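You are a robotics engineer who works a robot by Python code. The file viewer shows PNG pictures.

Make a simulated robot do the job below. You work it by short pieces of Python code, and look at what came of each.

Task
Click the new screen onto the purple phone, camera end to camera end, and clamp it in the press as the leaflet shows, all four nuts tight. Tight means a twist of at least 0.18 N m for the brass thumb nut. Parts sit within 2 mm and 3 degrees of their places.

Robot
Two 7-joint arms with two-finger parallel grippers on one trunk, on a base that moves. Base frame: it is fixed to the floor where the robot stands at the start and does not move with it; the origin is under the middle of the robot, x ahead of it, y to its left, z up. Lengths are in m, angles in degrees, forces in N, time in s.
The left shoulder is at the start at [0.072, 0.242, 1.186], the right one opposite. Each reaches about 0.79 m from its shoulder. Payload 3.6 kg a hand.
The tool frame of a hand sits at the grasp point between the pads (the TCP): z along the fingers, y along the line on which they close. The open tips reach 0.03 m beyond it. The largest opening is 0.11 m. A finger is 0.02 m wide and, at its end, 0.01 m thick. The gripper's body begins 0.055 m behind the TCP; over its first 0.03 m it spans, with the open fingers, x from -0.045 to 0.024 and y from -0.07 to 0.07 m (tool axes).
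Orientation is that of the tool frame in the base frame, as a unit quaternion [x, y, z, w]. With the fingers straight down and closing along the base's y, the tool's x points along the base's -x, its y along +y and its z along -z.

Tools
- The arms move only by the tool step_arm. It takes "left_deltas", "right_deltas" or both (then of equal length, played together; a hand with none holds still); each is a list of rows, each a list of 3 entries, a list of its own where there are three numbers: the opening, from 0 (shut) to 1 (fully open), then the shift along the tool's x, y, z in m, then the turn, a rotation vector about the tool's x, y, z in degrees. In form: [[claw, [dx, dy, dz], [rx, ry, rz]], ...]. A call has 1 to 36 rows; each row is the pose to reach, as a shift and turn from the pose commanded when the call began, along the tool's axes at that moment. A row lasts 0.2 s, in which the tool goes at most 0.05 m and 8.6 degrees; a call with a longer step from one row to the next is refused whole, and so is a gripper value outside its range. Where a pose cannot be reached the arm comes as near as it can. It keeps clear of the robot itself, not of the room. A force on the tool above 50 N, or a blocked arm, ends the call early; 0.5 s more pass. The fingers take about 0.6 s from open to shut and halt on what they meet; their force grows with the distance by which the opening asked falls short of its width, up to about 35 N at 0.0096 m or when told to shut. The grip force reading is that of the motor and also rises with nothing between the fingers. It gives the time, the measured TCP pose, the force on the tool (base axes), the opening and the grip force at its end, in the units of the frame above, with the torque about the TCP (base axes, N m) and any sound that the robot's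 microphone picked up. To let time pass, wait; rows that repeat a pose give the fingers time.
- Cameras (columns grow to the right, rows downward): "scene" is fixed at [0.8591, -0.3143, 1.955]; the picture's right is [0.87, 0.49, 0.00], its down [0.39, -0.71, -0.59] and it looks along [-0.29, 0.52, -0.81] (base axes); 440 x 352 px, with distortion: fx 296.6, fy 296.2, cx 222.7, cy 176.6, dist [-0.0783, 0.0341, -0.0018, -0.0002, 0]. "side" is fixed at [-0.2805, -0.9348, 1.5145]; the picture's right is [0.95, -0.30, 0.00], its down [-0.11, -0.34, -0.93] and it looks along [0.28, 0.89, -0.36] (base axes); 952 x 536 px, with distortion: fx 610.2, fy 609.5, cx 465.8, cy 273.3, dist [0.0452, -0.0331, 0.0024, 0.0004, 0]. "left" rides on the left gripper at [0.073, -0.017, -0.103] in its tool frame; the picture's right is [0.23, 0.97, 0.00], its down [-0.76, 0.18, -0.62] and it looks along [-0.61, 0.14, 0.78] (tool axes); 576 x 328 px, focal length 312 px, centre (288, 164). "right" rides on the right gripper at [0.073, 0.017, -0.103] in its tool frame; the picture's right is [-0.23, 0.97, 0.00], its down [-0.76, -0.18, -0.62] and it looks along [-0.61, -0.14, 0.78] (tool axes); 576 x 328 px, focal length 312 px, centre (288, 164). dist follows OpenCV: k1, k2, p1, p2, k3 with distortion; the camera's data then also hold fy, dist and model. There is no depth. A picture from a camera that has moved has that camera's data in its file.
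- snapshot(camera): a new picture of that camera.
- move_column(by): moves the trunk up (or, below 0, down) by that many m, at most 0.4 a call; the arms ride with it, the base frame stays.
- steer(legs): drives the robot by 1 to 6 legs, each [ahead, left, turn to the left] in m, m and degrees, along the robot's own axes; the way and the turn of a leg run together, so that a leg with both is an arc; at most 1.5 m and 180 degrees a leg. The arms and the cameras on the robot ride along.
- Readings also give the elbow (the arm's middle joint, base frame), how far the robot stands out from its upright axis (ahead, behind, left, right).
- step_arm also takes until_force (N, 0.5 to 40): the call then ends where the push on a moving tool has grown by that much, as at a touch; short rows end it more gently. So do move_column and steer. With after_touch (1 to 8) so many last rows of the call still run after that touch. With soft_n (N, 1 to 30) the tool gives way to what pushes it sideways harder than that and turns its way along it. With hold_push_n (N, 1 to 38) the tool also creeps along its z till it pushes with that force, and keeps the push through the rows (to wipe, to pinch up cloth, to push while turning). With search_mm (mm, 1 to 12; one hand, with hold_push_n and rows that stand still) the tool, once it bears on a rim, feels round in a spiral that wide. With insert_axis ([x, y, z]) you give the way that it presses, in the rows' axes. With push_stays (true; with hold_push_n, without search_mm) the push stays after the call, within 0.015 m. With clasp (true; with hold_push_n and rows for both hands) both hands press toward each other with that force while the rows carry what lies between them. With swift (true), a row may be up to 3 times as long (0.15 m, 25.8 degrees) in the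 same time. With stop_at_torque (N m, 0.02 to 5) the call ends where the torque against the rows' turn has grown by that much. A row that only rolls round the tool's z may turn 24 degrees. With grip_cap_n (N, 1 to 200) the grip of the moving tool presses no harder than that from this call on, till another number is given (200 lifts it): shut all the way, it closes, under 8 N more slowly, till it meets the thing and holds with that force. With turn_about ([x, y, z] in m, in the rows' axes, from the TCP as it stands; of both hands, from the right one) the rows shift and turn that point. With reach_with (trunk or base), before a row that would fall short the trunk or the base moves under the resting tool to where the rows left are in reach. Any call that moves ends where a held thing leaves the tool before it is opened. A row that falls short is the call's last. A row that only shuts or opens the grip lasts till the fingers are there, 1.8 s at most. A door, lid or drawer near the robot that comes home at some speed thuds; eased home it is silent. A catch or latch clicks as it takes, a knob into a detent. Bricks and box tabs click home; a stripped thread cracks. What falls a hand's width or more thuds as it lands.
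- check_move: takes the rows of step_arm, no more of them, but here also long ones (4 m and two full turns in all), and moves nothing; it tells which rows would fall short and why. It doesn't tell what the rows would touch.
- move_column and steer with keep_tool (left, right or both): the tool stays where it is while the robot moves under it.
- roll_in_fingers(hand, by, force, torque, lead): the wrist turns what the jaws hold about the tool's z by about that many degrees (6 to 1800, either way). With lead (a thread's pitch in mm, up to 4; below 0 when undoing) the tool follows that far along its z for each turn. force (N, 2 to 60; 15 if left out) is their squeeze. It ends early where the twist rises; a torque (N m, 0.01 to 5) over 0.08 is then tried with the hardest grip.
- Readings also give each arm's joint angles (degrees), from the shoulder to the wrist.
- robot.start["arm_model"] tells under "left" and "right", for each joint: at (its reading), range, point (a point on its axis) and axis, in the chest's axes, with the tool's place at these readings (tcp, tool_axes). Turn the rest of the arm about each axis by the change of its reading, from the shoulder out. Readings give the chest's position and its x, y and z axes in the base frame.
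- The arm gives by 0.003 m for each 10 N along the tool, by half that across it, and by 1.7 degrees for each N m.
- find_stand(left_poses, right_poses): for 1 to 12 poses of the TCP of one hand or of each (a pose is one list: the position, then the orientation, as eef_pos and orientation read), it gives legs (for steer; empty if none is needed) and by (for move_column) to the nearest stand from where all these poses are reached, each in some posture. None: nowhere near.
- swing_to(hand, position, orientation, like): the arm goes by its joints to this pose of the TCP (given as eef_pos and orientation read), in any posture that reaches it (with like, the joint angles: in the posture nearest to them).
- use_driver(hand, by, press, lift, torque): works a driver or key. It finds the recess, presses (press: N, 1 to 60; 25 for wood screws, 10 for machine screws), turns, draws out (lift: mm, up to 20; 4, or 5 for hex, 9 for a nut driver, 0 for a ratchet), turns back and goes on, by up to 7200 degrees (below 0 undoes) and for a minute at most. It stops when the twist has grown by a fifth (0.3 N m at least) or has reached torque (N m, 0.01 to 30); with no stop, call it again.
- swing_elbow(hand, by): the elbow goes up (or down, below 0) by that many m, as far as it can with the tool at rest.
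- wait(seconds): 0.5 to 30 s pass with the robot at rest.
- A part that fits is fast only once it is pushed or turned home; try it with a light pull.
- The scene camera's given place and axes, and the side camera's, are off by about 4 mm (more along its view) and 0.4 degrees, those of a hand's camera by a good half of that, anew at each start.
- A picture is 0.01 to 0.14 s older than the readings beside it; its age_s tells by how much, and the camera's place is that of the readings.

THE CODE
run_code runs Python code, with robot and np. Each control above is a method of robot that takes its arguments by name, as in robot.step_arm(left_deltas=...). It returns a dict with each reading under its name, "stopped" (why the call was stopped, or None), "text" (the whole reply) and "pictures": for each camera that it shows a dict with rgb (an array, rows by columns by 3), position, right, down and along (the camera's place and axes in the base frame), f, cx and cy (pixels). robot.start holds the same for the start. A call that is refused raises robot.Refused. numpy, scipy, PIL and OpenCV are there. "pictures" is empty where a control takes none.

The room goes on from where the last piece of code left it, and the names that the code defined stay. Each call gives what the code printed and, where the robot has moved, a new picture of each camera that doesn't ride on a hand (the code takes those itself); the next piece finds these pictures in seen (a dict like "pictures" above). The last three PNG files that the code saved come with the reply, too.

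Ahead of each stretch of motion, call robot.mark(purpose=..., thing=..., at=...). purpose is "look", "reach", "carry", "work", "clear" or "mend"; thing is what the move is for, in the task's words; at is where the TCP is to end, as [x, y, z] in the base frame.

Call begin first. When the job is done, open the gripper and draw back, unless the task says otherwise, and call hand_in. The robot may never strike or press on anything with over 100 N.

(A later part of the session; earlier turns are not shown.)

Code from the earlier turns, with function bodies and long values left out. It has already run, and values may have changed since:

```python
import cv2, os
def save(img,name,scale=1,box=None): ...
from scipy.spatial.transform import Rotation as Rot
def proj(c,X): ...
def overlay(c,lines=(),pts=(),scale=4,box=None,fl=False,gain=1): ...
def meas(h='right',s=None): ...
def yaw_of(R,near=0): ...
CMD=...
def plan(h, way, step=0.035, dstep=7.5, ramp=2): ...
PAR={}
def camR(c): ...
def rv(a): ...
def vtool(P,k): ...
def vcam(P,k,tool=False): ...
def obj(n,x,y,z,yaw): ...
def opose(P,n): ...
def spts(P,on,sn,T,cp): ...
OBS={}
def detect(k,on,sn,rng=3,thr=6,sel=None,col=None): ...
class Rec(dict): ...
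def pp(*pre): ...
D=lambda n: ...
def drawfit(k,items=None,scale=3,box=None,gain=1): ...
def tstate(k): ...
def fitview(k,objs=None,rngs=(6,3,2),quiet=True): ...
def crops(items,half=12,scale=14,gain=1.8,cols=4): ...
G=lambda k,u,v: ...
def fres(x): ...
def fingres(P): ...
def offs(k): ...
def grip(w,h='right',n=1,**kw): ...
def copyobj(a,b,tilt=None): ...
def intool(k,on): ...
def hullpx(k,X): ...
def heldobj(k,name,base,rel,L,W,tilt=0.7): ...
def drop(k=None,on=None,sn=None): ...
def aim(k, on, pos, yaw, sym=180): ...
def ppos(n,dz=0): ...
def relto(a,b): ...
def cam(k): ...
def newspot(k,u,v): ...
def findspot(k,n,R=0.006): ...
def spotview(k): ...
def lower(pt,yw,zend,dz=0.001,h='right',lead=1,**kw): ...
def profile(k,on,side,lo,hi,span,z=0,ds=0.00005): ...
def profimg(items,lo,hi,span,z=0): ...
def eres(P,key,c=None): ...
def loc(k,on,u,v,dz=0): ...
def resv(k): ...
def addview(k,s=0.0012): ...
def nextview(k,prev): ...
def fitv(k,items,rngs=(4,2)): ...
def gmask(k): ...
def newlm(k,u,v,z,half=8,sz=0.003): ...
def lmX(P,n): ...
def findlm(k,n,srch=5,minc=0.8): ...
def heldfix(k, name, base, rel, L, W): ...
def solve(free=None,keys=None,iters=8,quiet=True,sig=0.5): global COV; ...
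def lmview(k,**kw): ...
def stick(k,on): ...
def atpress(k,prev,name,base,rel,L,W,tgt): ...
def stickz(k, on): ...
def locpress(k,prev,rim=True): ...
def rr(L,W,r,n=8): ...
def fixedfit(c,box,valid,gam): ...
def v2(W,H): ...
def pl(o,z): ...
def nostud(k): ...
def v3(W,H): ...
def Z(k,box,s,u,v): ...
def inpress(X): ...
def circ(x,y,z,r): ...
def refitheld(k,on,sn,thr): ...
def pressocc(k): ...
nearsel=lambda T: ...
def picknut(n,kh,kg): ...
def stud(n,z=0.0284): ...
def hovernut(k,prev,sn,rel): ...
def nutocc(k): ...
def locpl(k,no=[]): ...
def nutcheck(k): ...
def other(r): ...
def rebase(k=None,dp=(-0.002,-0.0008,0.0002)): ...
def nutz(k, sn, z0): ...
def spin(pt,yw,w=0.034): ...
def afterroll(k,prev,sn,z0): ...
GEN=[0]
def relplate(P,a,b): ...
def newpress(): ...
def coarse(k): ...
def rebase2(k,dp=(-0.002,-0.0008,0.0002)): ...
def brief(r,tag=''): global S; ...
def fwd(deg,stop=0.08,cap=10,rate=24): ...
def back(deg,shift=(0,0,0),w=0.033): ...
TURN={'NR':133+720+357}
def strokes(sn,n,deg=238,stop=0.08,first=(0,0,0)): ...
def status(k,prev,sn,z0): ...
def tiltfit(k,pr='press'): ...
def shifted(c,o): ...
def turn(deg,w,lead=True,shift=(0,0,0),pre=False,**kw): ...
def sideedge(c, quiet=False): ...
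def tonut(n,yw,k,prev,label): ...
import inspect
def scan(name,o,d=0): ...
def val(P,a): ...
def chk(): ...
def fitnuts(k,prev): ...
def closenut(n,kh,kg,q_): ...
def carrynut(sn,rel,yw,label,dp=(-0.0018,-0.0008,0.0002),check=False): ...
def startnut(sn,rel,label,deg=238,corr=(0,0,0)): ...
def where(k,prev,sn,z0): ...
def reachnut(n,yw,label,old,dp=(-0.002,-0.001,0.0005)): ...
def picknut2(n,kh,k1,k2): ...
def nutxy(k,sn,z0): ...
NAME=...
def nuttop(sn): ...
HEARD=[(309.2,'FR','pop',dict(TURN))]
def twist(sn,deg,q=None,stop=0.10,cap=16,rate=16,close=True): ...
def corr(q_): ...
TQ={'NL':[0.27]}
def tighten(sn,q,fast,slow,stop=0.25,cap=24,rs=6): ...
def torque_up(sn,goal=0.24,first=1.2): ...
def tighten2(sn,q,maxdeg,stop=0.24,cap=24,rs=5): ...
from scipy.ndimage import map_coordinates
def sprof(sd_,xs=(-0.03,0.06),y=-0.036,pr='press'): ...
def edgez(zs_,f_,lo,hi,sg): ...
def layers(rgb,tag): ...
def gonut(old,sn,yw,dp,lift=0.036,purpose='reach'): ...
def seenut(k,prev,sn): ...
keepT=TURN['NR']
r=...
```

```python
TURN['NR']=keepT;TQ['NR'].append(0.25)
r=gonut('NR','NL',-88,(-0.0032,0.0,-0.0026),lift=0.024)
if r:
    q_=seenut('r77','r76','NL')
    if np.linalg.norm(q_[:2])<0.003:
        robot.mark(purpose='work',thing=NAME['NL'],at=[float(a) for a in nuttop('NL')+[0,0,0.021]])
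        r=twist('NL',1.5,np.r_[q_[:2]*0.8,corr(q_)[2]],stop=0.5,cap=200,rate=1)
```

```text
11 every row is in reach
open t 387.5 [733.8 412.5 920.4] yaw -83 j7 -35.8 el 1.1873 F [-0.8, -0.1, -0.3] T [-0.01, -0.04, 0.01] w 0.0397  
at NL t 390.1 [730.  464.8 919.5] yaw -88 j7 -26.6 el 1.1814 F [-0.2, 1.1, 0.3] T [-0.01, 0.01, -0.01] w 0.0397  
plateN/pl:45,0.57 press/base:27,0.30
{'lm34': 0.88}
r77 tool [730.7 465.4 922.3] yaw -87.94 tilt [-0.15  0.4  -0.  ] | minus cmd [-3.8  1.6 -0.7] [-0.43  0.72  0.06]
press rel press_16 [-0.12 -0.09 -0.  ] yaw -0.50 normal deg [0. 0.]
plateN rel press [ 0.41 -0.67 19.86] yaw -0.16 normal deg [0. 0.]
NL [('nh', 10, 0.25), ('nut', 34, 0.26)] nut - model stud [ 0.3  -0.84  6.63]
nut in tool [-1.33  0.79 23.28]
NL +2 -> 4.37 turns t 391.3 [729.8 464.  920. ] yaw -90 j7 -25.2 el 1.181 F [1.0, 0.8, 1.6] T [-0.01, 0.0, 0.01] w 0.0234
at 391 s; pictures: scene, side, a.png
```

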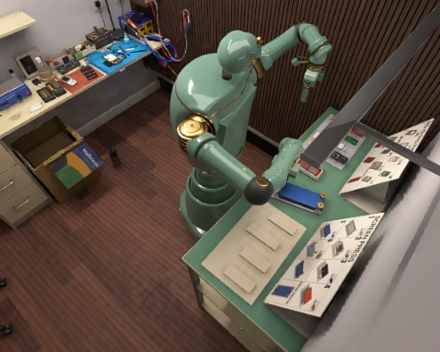

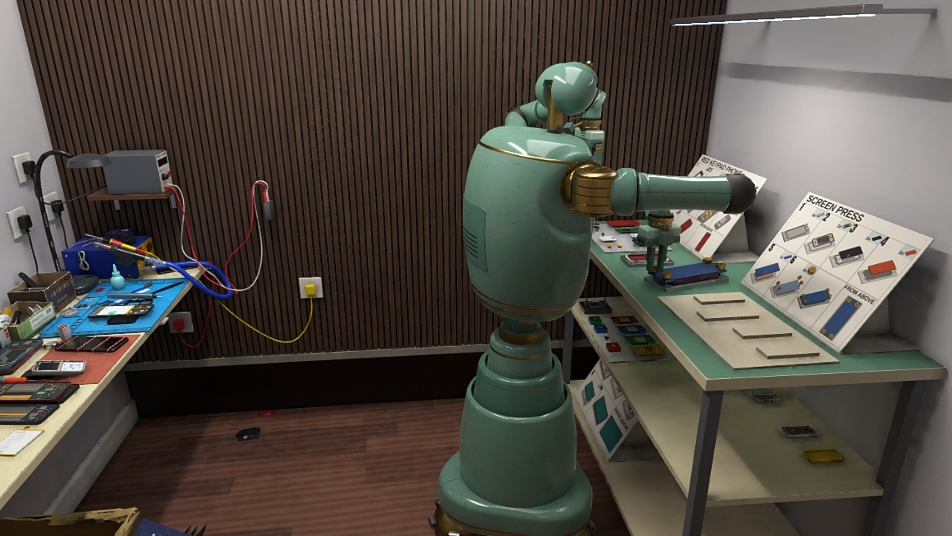

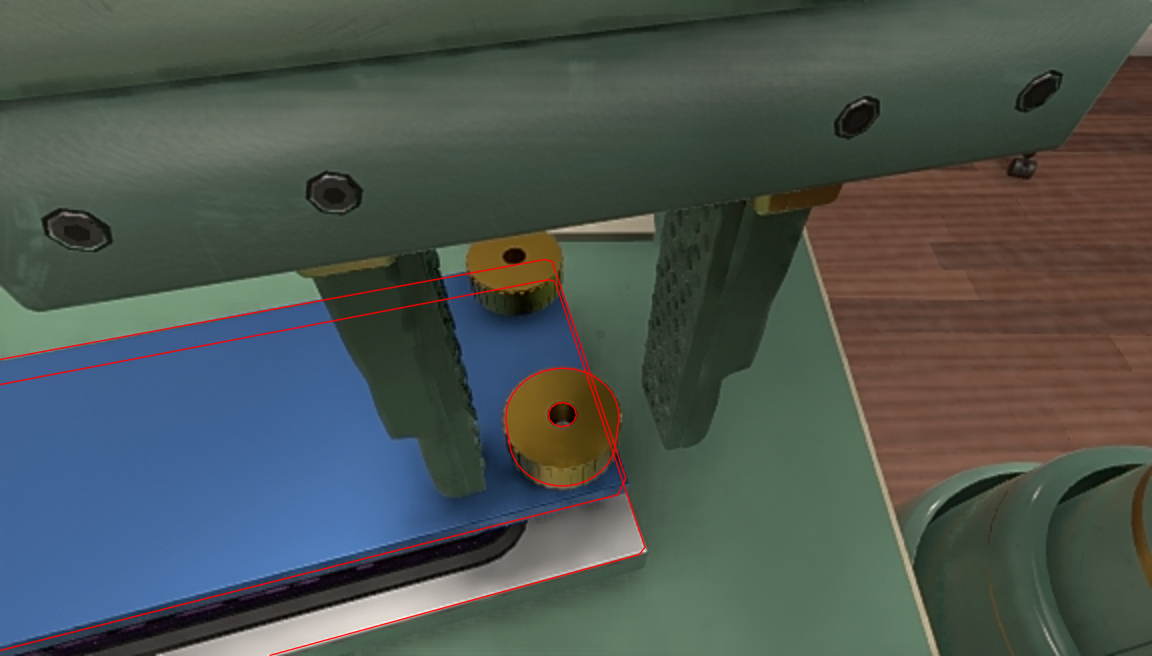

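```python
drop('r77','plateN')
r=twist('NL',18,stop=0.14,cap=200,rate=3,close=False)
if not(r['stopped'] or r.get('heard')): r=twist('NL',16,stop=0.14,cap=200,rate=2,close=False)
if not(r['stopped'] or r.get('heard')): r=twist('NL',16,stop=0.14,cap=200,rate=2,close=False)
```

```text
NL +18 -> 4.42 turns t 392.8 [729.7 463.9 920. ] yaw -108 j7 -8.6 el 1.171 F [-0.6, 0.4, 4.5] T [0.01, -0.01, 0.02] w 0.0234  
NL +16 -> 4.46 turns t 394.7 [729.6 463.9 919.9] yaw -124 j7 6.0 el 1.1579 F [-2.5, 2.7, 1.4] T [-0.03, 0.0, 0.05] w 0.0234  
NL +16 -> 4.51 turns t 396.5 [729.5 464.  919.9] yaw -140 j7 20.5 el 1.1507 F [-3.1, 2.0, 1.3] T [0.02, -0.06, 0.04] w 0.0234
at 397 s; pictures: scene, side
```

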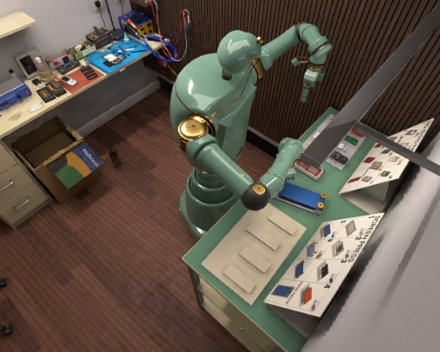

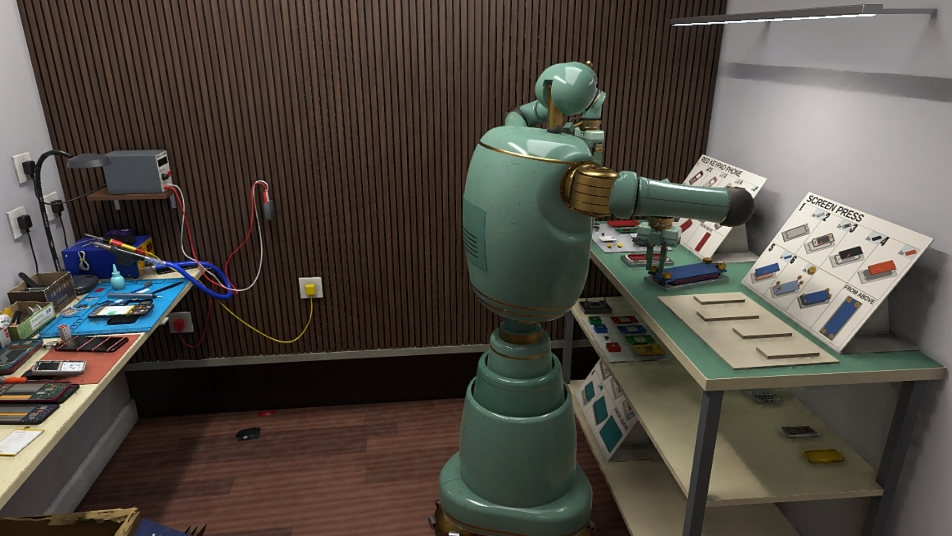

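```python
def tw(sn,deg,stop=0.5,rate=1.5,ease=True):
    c=CMD['right'];n=int(np.ceil(abs(deg)/rate));Fw=np.array(S['right_force']);Fw=np.sign(Fw)*np.clip(abs(Fw)-0.8,0,4)
    sh=c['R'].inv().apply(Fw*0.00012) if ease else np.zeros(3)
    rows=[[0,[float(a) for a in sh*min(1,(i+1)/min(n,3))+[0,0,0.001*deg*(i+1)/n/360]],[0,0,deg*(i+1)/n]] for i in range(n)]
    r=robot.step_arm(right_deltas=rows,stop_at_torque=stop)
    if r['stopped']:
        y=yaw_of(Rot.from_quat(r['right_orientation']),c['yaw']-deg/2);deg=c['yaw']-y
    c.update(p=c['p']+c['R'].apply(sh+[0,0,0.001*deg/360]),R=c['R']*Rot.from_rotvec([0,0,deg],degrees=True),yaw=c['yaw']-deg,w=0)
    TURN[sn]+=deg;brief(r,'%s %+.1f -> %.3f'%(sn,deg,TURN[sn]/360))
    if r.get('heard'): HEARD.append((r['t'],sn,r['heard'],dict(TURN)))
    return r
def confirm(sn,goal=0.24,n=5):
    r=S
    for i in range(n):
        t_=r['right_torque'][2]
        if t_>=goal and i>0: break
        r=tw(sn,float(np.clip((0.31-t_)/0.2,0.5,1.4)))
        if r.get('heard') or r['stopped']: break
    TQ.setdefault(sn,[]).append(r['right_torque'][2]);return r
r=tw('NL',26,stop=0.14,rate=2)
if r['stopped'] and not r.get('heard'): r=confirm('NL')
```

```text
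NL +4.6 -> 4.522 t 397.7 [729.4 463.9 919.9] yaw -144 j7 24.7 el 1.1492 F [-1.4, 0.2, 0.9] T [0.02, 0.01, -0.02] w 0.0234  stopped in row 4 (right hand): the torque grew by the amount asked; the commanded pose is now the measured one
NL +1.4 -> 4.526 t 398.6 [729.4 463.9 919.9] yaw -146 j7 25.9 el 1.1481 F [-1.8, 0.6, -0.2] T [0.02, 0.03, 0.08] w 0.0234  
NL +1.1 -> 4.529 t 399.1 [729.5 463.9 919.9] yaw -146 j7 26.0 el 1.1481 F [-2.0, -0.3, -0.5] T [-0.01, 0.01, 0.42] w 0.0234
at 399 s; pictures: scene, side
```

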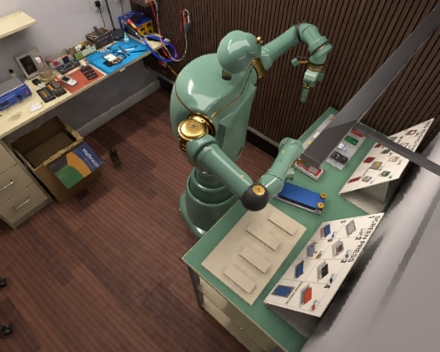

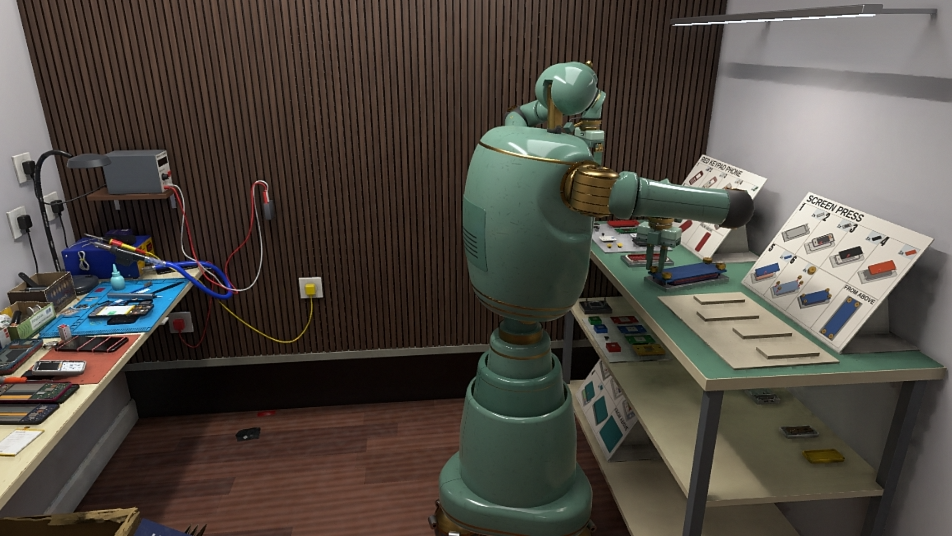

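```python
def visit(old,sn,yw,dp,k,prev,lift=0.036,maxdeg=40):
    r=gonut(old,sn,yw,dp,lift=lift)
    if not r or r.get('heard'): return
    q_=seenut(k,prev,sn)
    if np.linalg.norm(q_[:2])>0.0035: return
    robot.mark(purpose='work',thing=NAME[sn],at=[float(a) for a in nuttop(sn)+[0,0,0.021]])
    r=twist(sn,1.2,np.r_[q_[:2]*0.8,corr(q_)[2]],stop=0.5,cap=200,rate=0.6)
    if r.get('heard') or r['stopped']: return r
    if r['right_torque'][2]>=0.24: TQ.setdefault(sn,[]).append(r['right_torque'][2]);return r
    if r['right_torque'][2]<0.11:
        r=tw(sn,maxdeg,stop=0.14,rate=1.6)
        if r.get('heard') or not r['stopped']: return r
    return confirm(sn)
r=visit('NL','FR',-149,(-0.0040,0.0005,-0.0032),'r78','r74')
```

```text
17 every row is in reach
open t 400.2 [729.6 463.7 920. ] yaw -147 j7 26.9 el 1.148 F [0.6, 1.1, -0.5] T [-0.01, -0.04, 0.02] w 0.0405  
at FR t 403.9 [923.  426.2 918.2] yaw -149 j7 -8.9 el 1.1571 F [0.2, 0.1, -1.1] T [0.03, 0.0, -0.01] w 0.0405  
plateN/pl:48,0.11 press/base:57,0.07
{'lm0': 0.97, 'lm1': 0.99, 'lm4': 0.97, 'lm16': 0.94}
r78 tool [923.9 426.4 919.7] yaw -149.09 tilt [ 0.22  0.21 -0.  ] | minus cmd [-4.3  0.8 -3.9] [-0.06  0.53 -0.09]
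press rel press_17 [-0.69 -0.44 -0.  ] yaw -0.08 normal deg [0. 0.]
plateN rel press [ 0.29  0.21 19.95] yaw 0.09 normal deg [0. 0.]
FR [('nh', 12, 0.3), ('nut', 31, 0.35)] nut - model stud [0.43 0.03 6.62]
nut in tool [ 0.33  0.57 20.61]
FR +1 -> 4.38 turns t 405.4 [924.1 425.9 919.8] yaw -150 j7 -8.3 el 1.1603 F [0.8, 2.3, -0.6] T [0.01, 0.01, 0.06] w 0.0232  
FR +36.8 -> 4.486 t 411.9 [924.1 425.8 919.7] yaw -187 j7 27.5 el 1.1492 F [0.9, 2.4, 0.6] T [-0.12, -0.05, -0.09] w 0.0232  stopped in row 24 (right hand): the torque grew by the amount asked; the commanded pose is now the measured one
FR +1.4 -> 4.490 t 412.3 [924.1 425.8 919.7] yaw -188 j7 28.2 el 1.1492 F [2.8, 2.0, -0.3] T [-0.17, 0.05, 0.16] w 0.0232  
FR +0.7 -> 4.492 t 412.7 [924.  425.8 919.7] yaw -188 j7 29.0 el 1.1511 F [1.4, 1.6, -0.1] T [-0.14, 0.01, 0.16] w 0.0232  
FR +0.7 -> 4.494 t 413.2 [924.1 425.8 919.7] yaw -189 j7 29.7 el 1.1501 F [-1.2, -0.5, -0.6] T [-0.12, -0.05, 0.19] w 0.0232  
FR +0.6 -> 4.496 t 413.7 [924.1 425.8 919.7] yaw -190 j7 30.3 el 1.1501 F [-2.2, -1.0, -0.2] T [-0.02, 0.04, 0.22] w 0.0232  
FR +0.5 -> 4.497 t 414.0 [924.1 425.8 919.7] yaw -190 j7 30.5 el 1.1501 F [-2.2, -1.3, 0.3] T [0.12, -0.09, 0.24] w 0.0232
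at 414 s; pictures: scene, side, a.png
```

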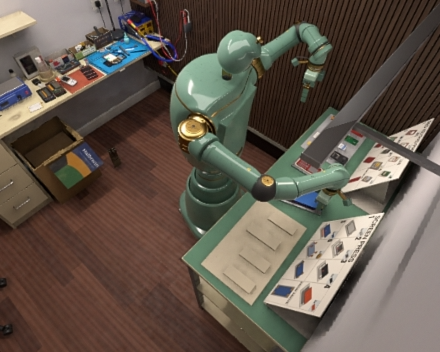

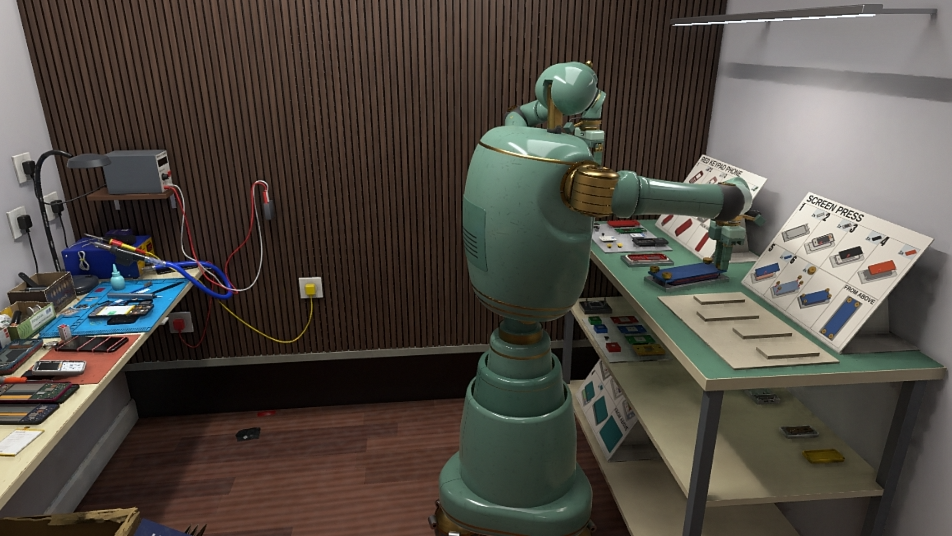

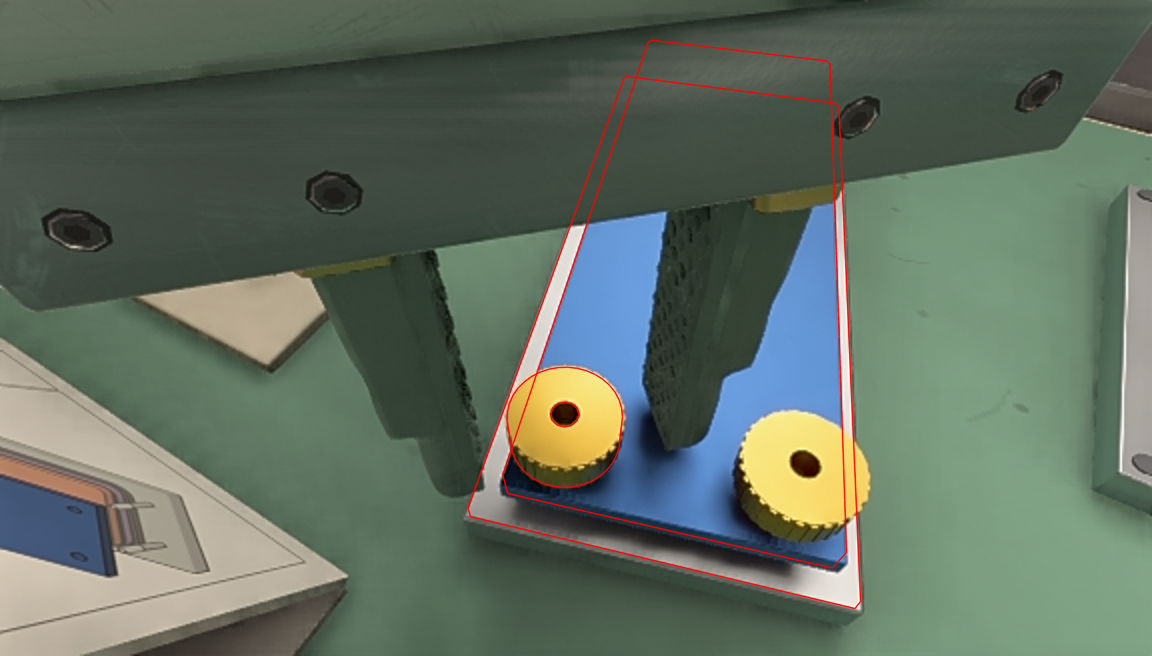

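```python
for i in range(4):
    r=tw('FR',0.8,ease=False)
    if r.get('heard') or r['stopped'] or r['right_torque'][2]>=0.31: break
TQ['FR'].append(r['right_torque'][2])
```

```text
FR +0.8 -> 4.500 t 414.6 [924.1 425.8 919.7] yaw -191 j7 31.5 el 1.1501 F [-2.0, -0.5, 1.0] T [-0.01, 0.0, 0.2] w 0.0232  
FR +0.8 -> 4.502 t 415.0 [924.1 425.8 919.7] yaw -192 j7 32.1 el 1.1501 F [-2.5, -0.7, 0.0] T [-0.04, 0.01, 0.23] w 0.0232  
FR +0.8 -> 4.504 t 415.3 [924.1 425.8 919.7] yaw -193 j7 32.7 el 1.1501 F [-1.1, -0.4, 1.1] T [-0.09, 0.06, 0.22] w 0.0232  
FR +0.8 -> 4.506 t 415.8 [924.1 425.8 919.7] yaw -194 j7 33.6 el 1.1497 F [-1.2, -0.8, -0.2] T [-0.03, 0.02, 0.19] w 0.0232
at 416 s; pictures: scene, side
```

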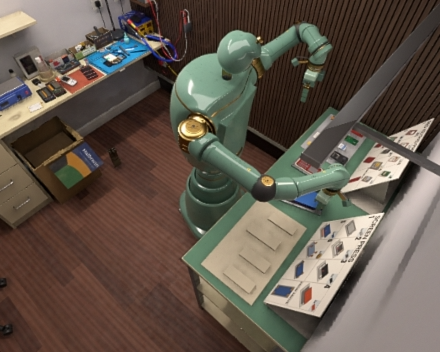

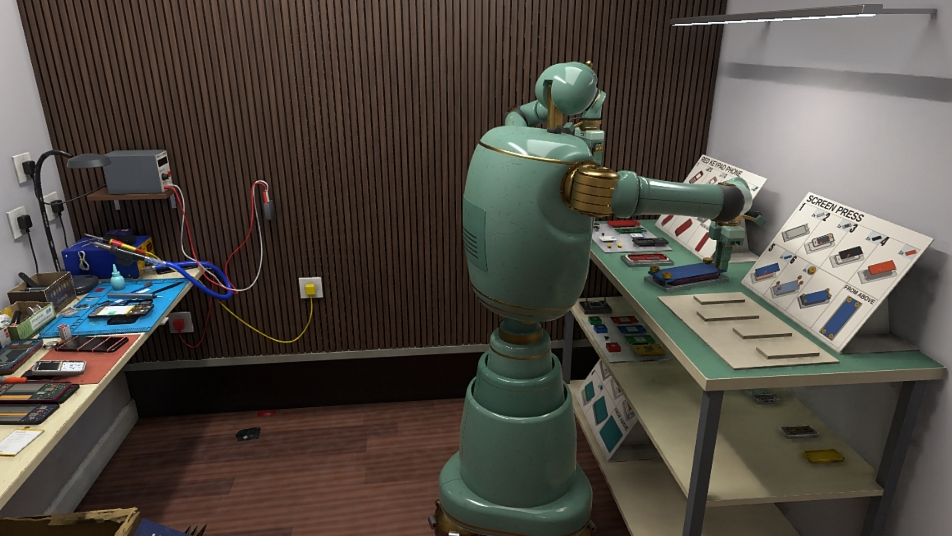

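```python
def knurl(k,sn):
    pn=nutxy(k,sn,nuttop(sn)[2]-stud(sn)[2]+0.0004);c_=cam(k);a0=np.arctan2(*(c_['position']-pn)[[1,0]]);A=a0+np.radians(np.linspace(-50,50,301))
    out=[]
    for rr_,dz in((0.0127,0),(0.0129,-0.0004)):
        uv=proj(c_,pn+np.c_[rr_*np.cos(A),rr_*np.sin(A),0*A+dz]);f_=map_coordinates(c_['rgb'][...,0].astype(float),[uv[:,1],uv[:,0]],order=3)
        f_=(f_-np.polyval(np.polyfit(A-a0,f_,4),A-a0))*np.hanning(len(A));Ns=np.arange(20,70);Z=np.array([(f_*np.exp(-1j*N*A)).sum() for N in Ns]);out.append(Z)
    Nb=Ns[np.argmax(abs(out[0])+abs(out[1]))];return Nb,{N:[z_[N-20] for z_ in out] for N in Ns}
q_=seenut('r79','r78','FR');N1,Z1=knurl('r79','FR')
r=tw('FR',2.5,ease=False)
nextview('r80','r79');locpl('r80');drop('r80','plateN');N2,Z2=knurl('r80','FR')
print(N1,N2,[ (round(abs(a),0),round(abs(b),0),round(float(-np.degrees(np.angle(b/a))/N1),2)) for a,b in zip(Z1[N1],Z2[N1])])
save(np.vstack([overlay(cam(q),scale=14,box=(250,78,335,115),fl=True,gain=1.2) for q in('r79','r80')]),'b.png')
```

```text
plateN/pl:9,0.06 press/base:42,0.36
{'lm5': 0.91, 'lm8': 0.99, 'lm16': 0.92, 'lm31': 0.87}
r79 tool [924.5 425.8 919.9] yaw -193.50 tilt [ 0.41  0.36 -0.  ] | minus cmd [-4.2 -0.2 -4.2] [0.13 0.67 0.69]
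press rel press_18 [ 0.77 -1.44 -0.  ] yaw 0.84 normal deg [0. 0.]
plateN rel press [ 0.47  0.19 19.92] yaw -0.09 normal deg [0. 0.]
FR [('nh', 12, 0.19), ('nut', 11, 0.35)] nut - model stud [-0.68 -0.12  6.49]
nut in tool [-0.13 -0.21 21.01]
FR [('nh', 12, 0.19), ('nut', 11, 0.35)] nut - model stud [-0.68 -0.12  6.49]
FR +2.5 -> 4.513 t 416.4 [924.1 425.8 919.7] yaw -196 j7 36.0 el 1.1497 F [-1.7, -0.6, 0.3] T [0.1, -0.05, 0.28] w 0.0232  
plateN/pl:10,0.19 press/base:44,0.38
{'lm5': 0.92, 'lm8': 0.99, 'lm16': 0.92, 'lm31': 0.9}
r80 tool [924.5 425.7 919.9] yaw -195.97 tilt [ 0.44  0.35 -0.  ] | minus cmd [-4.3 -0.3 -4.2] [0.16 0.66 0.72]
FR [('nh', 12, 0.12), ('nut', 11, 0.35)] nut - model stud [-0.7  -0.07  6.49]
30 30 [(np.float64(535.0), np.float64(618.0), -2.75), (np.float64(3126.0), np.float64(2466.0), -2.5)]
at 416 s; pictures: scene, side, a.png, b.png
```

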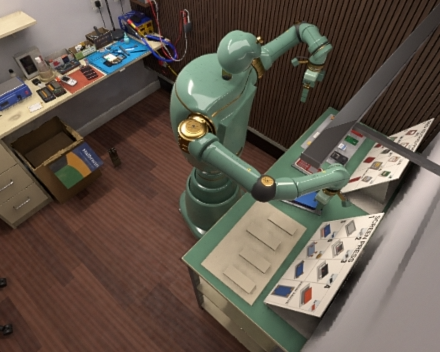

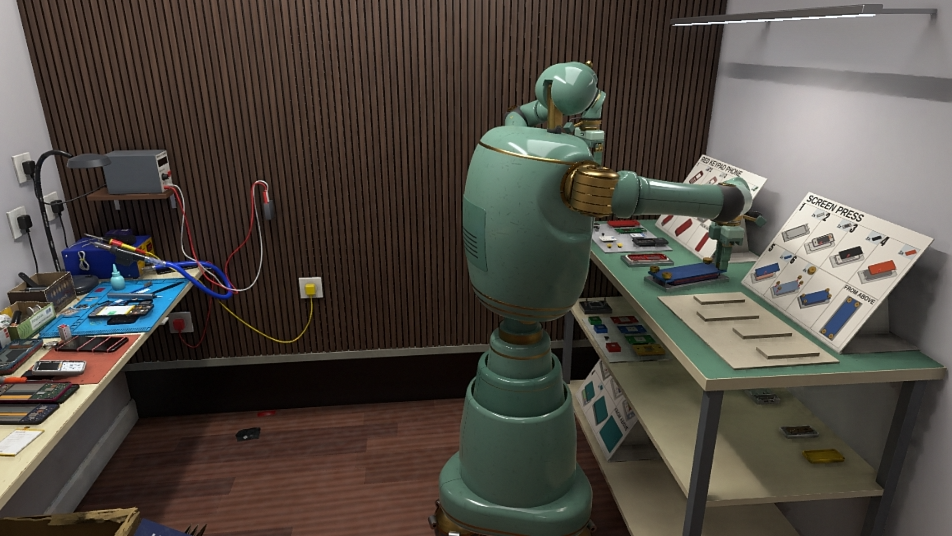

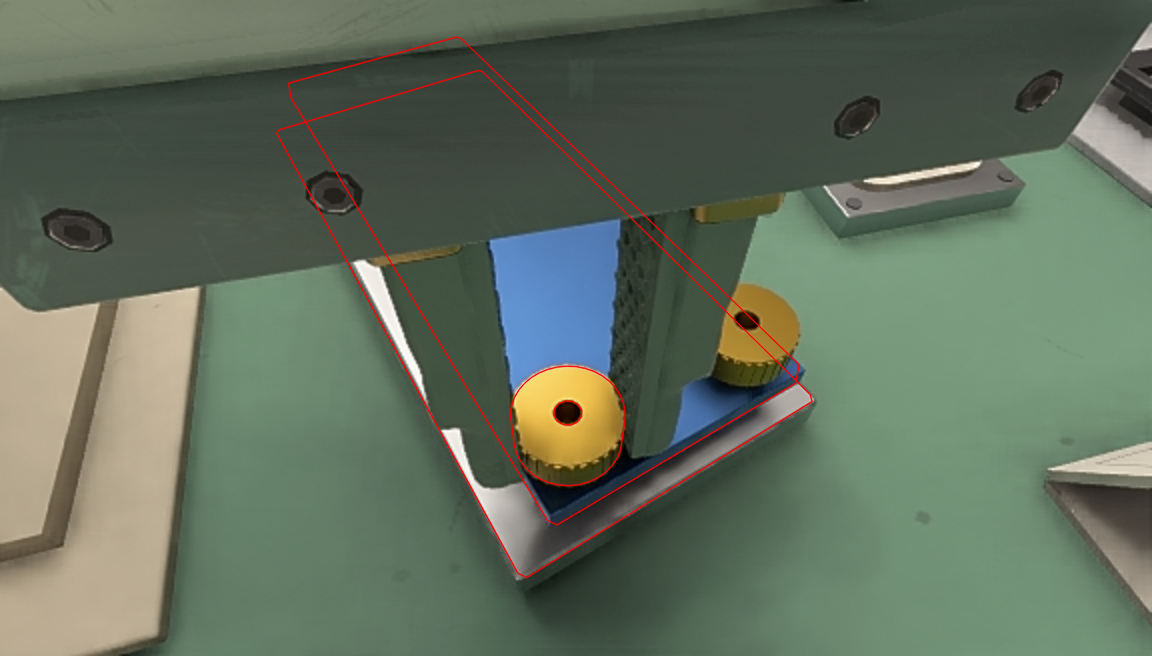

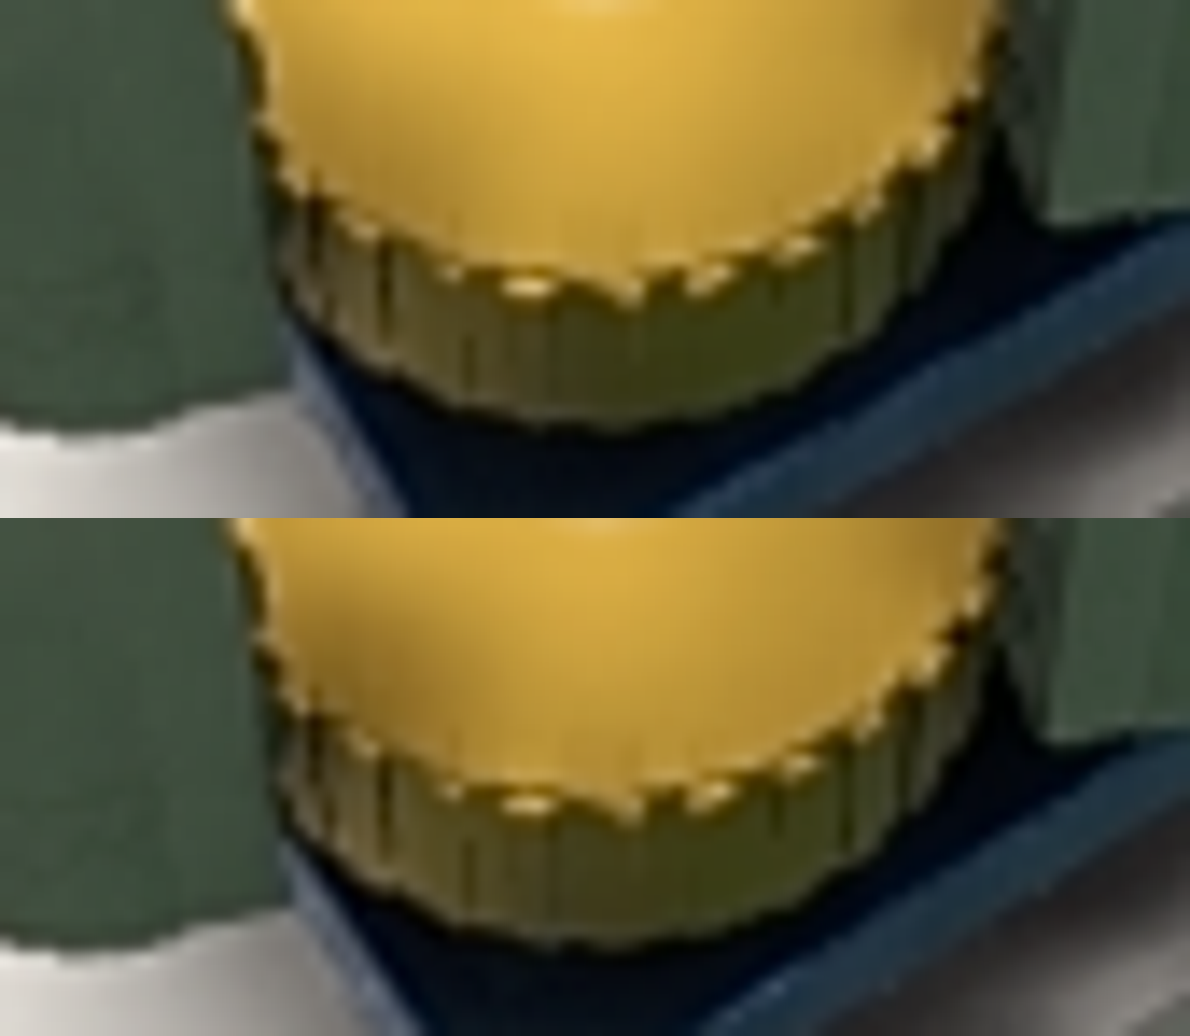

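```python
def eprof(k,pr,P0,P1,nrm,z,rng=0.003):
    p_,R_=opose(PAR,pr);ts=np.arange(-rng,rng+1e-9,0.00005);ff=np.linspace(0,1,40);c_=cam(k)
    X=np.array([np.r_[np.array(P0)*(1-f)+np.array(P1)*f+np.array(nrm)*t,z] for t in ts for f in ff])@R_.T+p_;uv=proj(c_,X)
    return ts*1000,np.stack([map_coordinates(c_['rgb'][...,i].astype(float),[uv[:,1],uv[:,0]],order=3).reshape(len(ts),-1).mean(1) for i in range(3)],1)
def ortho(k,pr,z,box=(0.06,0.125,-0.06,0.06),res=0.00015):
    p_,R_=opose(PAR,pr);xs=np.arange(box[1],box[0],-res);ys=np.arange(box[3],box[2],-res);G=np.stack(np.meshgrid(xs,ys,indexing='ij'),-1).reshape(-1,2);c_=cam(k)
    uv=proj(c_,np.c_[G,np.full(len(G),z)]@R_.T+p_).reshape(len(xs),len(ys),2).astype(np.float32)
    return cv2.remap(np.asarray(c_['rgb']).astype(np.uint8),uv[...,0],uv[...,1],cv2.INTER_CUBIC)
ims=[ortho(k,'press',0.0195) for k in('r78','r79','r80')]
df=np.clip(128+3*(ims[2].astype(float)-ims[1]),0,255).astype(np.uint8)
save(np.vstack([np.hstack(ims[:2]),np.hstack([ims[2],df])]),'a.png')
```

```text
at 416 s; pictures: a.png
```

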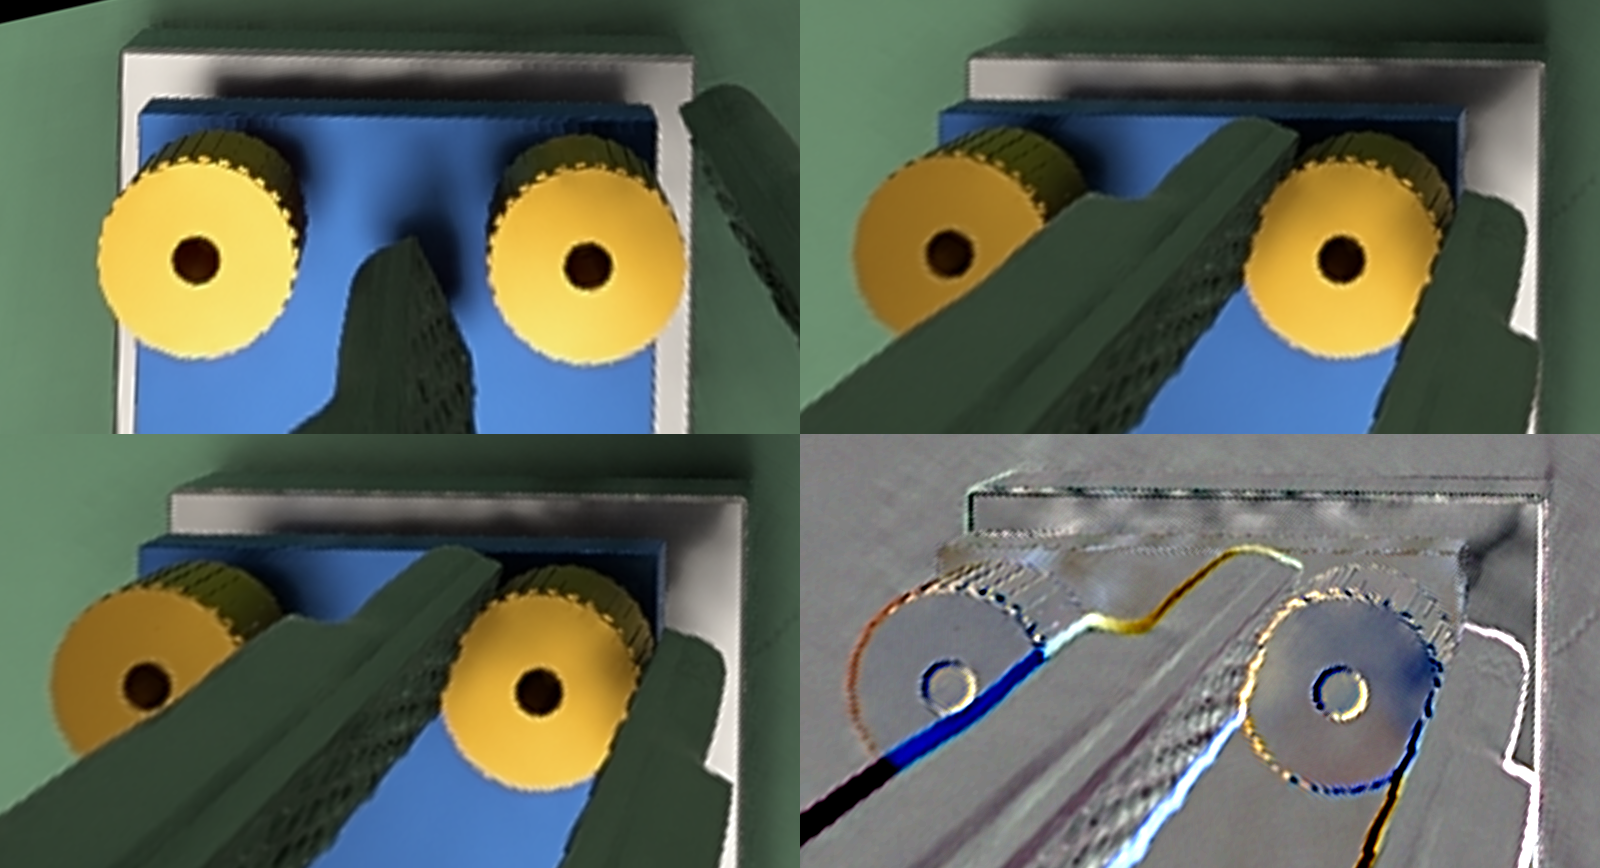

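```python
for i in range(3):
    r=tw('FR',3,stop=0.2,rate=1.0,ease=False)
    if r.get('heard') or r['stopped'] or r['right_torque'][2]>=0.31: break
TQ['FR'].append(r['right_torque'][2])
```

```text
FR +3.0 -> 4.522 t 417.3 [924.2 425.8 919.7] yaw -199 j7 38.8 el 1.1474 F [-1.6, 0.2, -0.4] T [-0.02, -0.07, 0.29] w 0.0232  
FR +3.0 -> 4.530 t 418.2 [924.2 425.8 919.7] yaw -202 j7 41.8 el 1.1453 F [-1.7, -2.6, -0.8] T [-0.04, -0.04, 0.36] w 0.0232
at 418 s; pictures: scene, side
```

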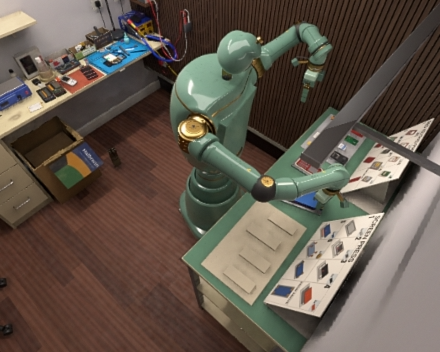

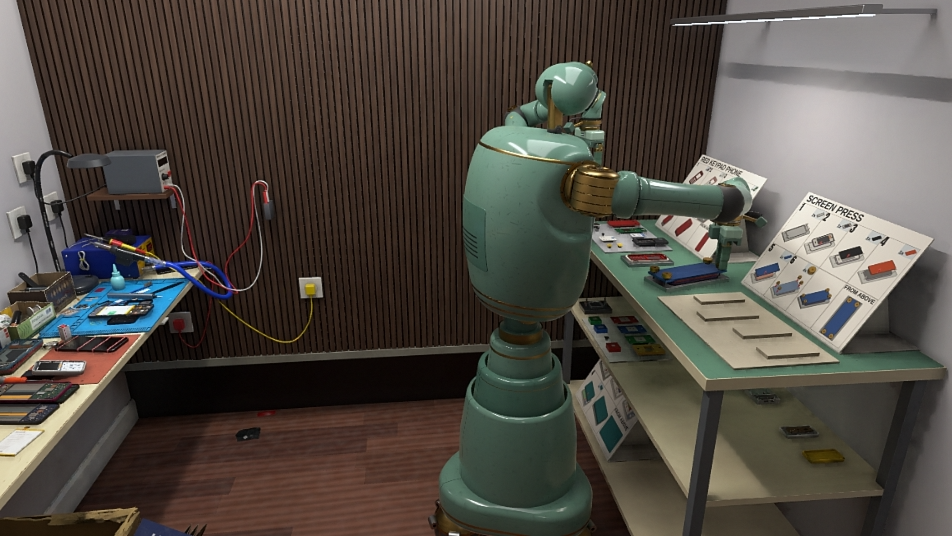

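```python
def arrive(old,sn,yw,dp,k,prev,lift=0.036):
    r=gonut(old,sn,yw,dp,lift=lift)
    if not r or r.get('heard'): return
    q_=seenut(k,prev,sn)
    if np.linalg.norm(q_[:2])>0.0035: return
    robot.mark(purpose='work',thing=NAME[sn],at=[float(a) for a in nuttop(sn)+[0,0,0.021]])
    return twist(sn,1.2,np.r_[q_[:2]*0.8,corr(q_)[2]],stop=0.5,cap=200,rate=0.6)
r=arrive('FR','FL',-207,(-0.0043,-0.0002,-0.0042),'r81','r80',lift=0.024)
if r and not r.get('heard') and r['right_torque'][2]<0.11: r=tw('FL',50,stop=0.12,rate=1.6)
```

```text
11 every row is in reach
open t 418.9 [924.5 426.2 919.9] yaw -203 j7 42.3 el 1.1446 F [0.0, -0.5, -0.1] T [0.0, 0.0, -0.01] w 0.0405  
at FL t 421.5 [920.2 478.2 920.3] yaw -207 j7 48.8 el 1.1419 F [0.0, 0.2, 0.3] T [0.01, -0.01, -0.02] w 0.0405  
plateN/pl:41,0.02 press/base:57,0.04
{'lm1': 0.98, 'lm4': 0.96}
r81 tool [920.7 477.9 921. ] yaw -206.75 tilt [ 0.4   0.41 -0.  ] | minus cmd [-3.9 -0.3 -3.5] [0.12 0.73 0.25]
press rel press_19 [ 0.81  0.94 -0.  ] yaw -0.87 normal deg [0. 0.]
plateN rel press [ 0.41  0.1  19.86] yaw 0.03 normal deg [0. 0.]
FL [('nh', 12, 0.21), ('nut', 28, 0.3)] nut - model stud [-0.85 -0.09  6.51]
nut in tool [ 0.34  0.46 22.09]
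FL +1 -> 4.49 turns t 423.0 [918.9 476.5 919.4] yaw -207 j7 49.0 el 1.1419 F [-2.1, -0.9, 0.0] T [0.0, 0.0, 0.23] w 0.0233
at 423 s; pictures: scene, side, a.png
```

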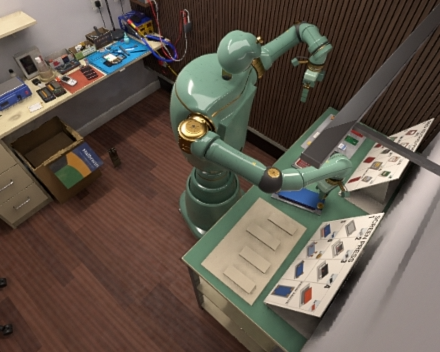

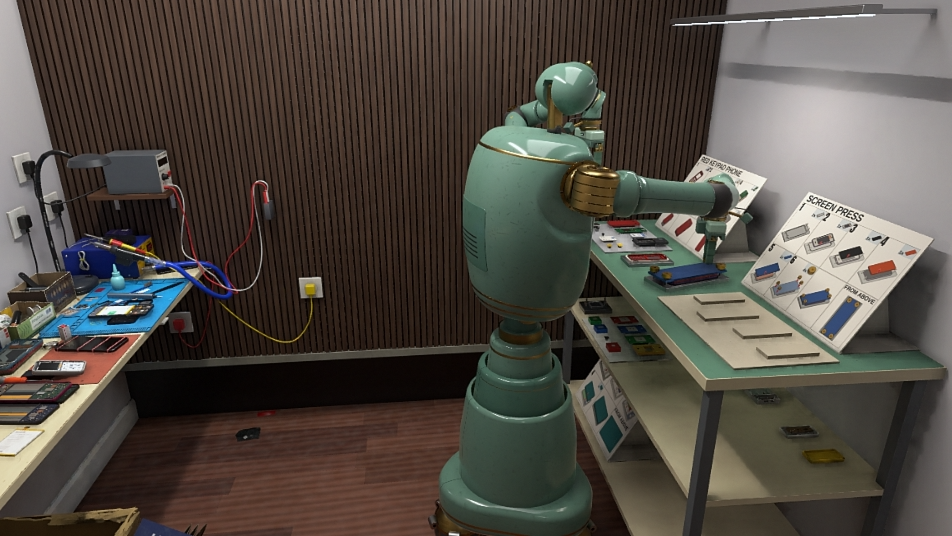

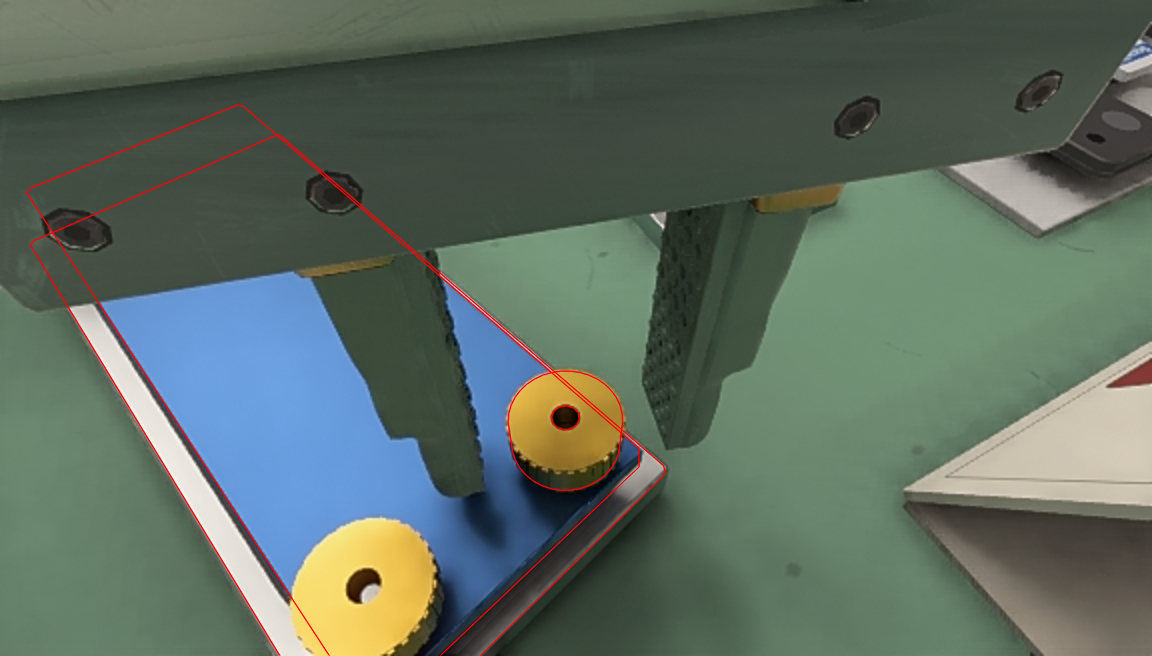

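```python
r=tw('FL',-2.0,ease=True)
if not r.get('heard') and r['right_torque'][2]>-0.13: r=tw('FL',-1.0,ease=False)
```

```text
FL -2.0 -> 4.488 t 423.8 [918.8 476.4 919.4] yaw -206 j7 48.6 el 1.1453 F [0.8, -0.4, 0.5] T [0.05, -0.09, -0.29] w 0.0233
at 424 s; pictures: scene, side
```

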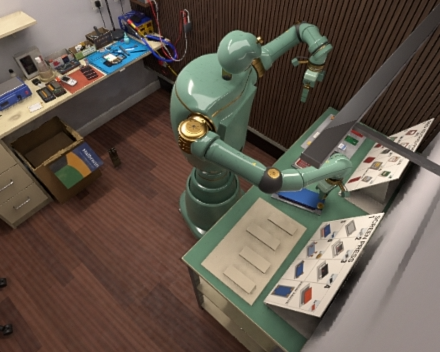

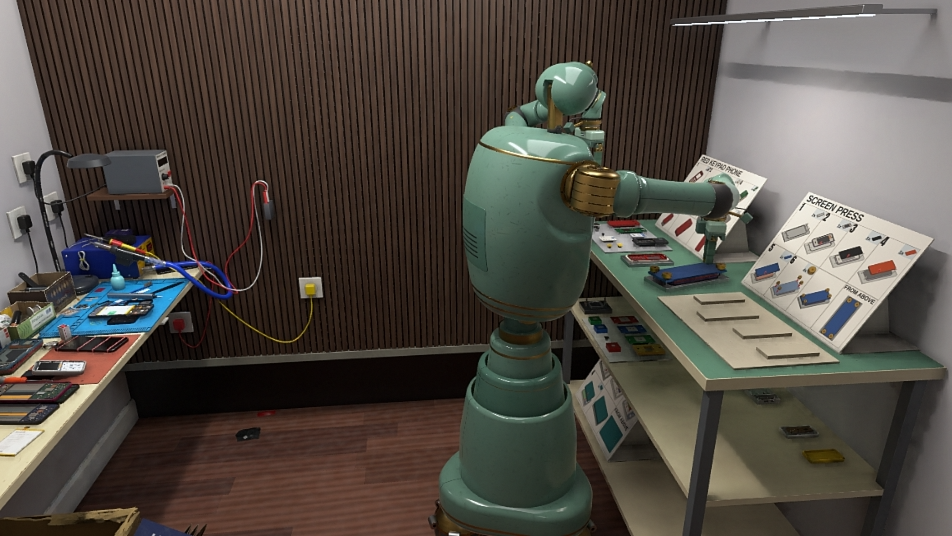

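```python
r=tw('FL',2.3,ease=False,stop=0.9)
if not r.get('heard') and r['right_torque'][2]<0.25: r=confirm('FL',0.25,3)
else: TQ['FL'].append(r['right_torque'][2])
if not r.get('heard') and r['right_torque'][2]>=0.25:
    r=arrive('FL','NR',-197.5,(-0.0036,0.0003,-0.0025),'r82','r68')
```

```text
FL +2.3 -> 4.494 t 424.5 [918.6 476.5 919.4] yaw -208 j7 50.0 el 1.1457 F [1.8, 1.0, -0.5] T [0.0, -0.06, 0.34] w 0.0233  
17 every row is in reach
open t 425.1 [919.9 477.3 920.9] yaw -208 j7 50.4 el 1.1457 F [1.0, 0.5, -0.1] T [-0.01, 0.01, -0.02] w 0.0402  
at NR t 429.0 [734.5 410.2 920.5] yaw -197 j7 70.4 el 1.135 F [-0.2, -0.4, -0.4] T [0.04, -0.02, 0.03] w 0.0402  
plateN/pl:36,0.19 press/base:12,0.12 mat/mat:15,0.05
{'lm0': 0.98, 'lm2': 0.99, 'lm15': 0.86, 'lm33': 0.98, 'lm35': 0.95}
r82 tool [735.6 410.6 920.6] yaw -197.23 tilt [ 0.27  0.17 -0.  ] | minus cmd [-3.9 -0.8 -2.1] [-0.01  0.49  0.27]
press rel press_20 [-1.05  0.32 -0.  ] yaw -0.21 normal deg [0. 0.]
plateN rel press [ 0.24  0.38 19.66] yaw -0.14 normal deg [0. 0.]
NR [('nh', 11, 0.34), ('nut', 35, 0.25)] nut - model stud [ 0.37 -0.16  6.42]
nut in tool [-0.81 -1.21 21.89]
NR +1 -> 4.59 turns t 430.1 [734.2 413.  920.3] yaw -197 j7 70.7 el 1.1347 F [2.8, -2.3, 1.3] T [-0.1, 0.02, 0.4] w 0.0234
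at 430 s; pictures: scene, side, a.png
```

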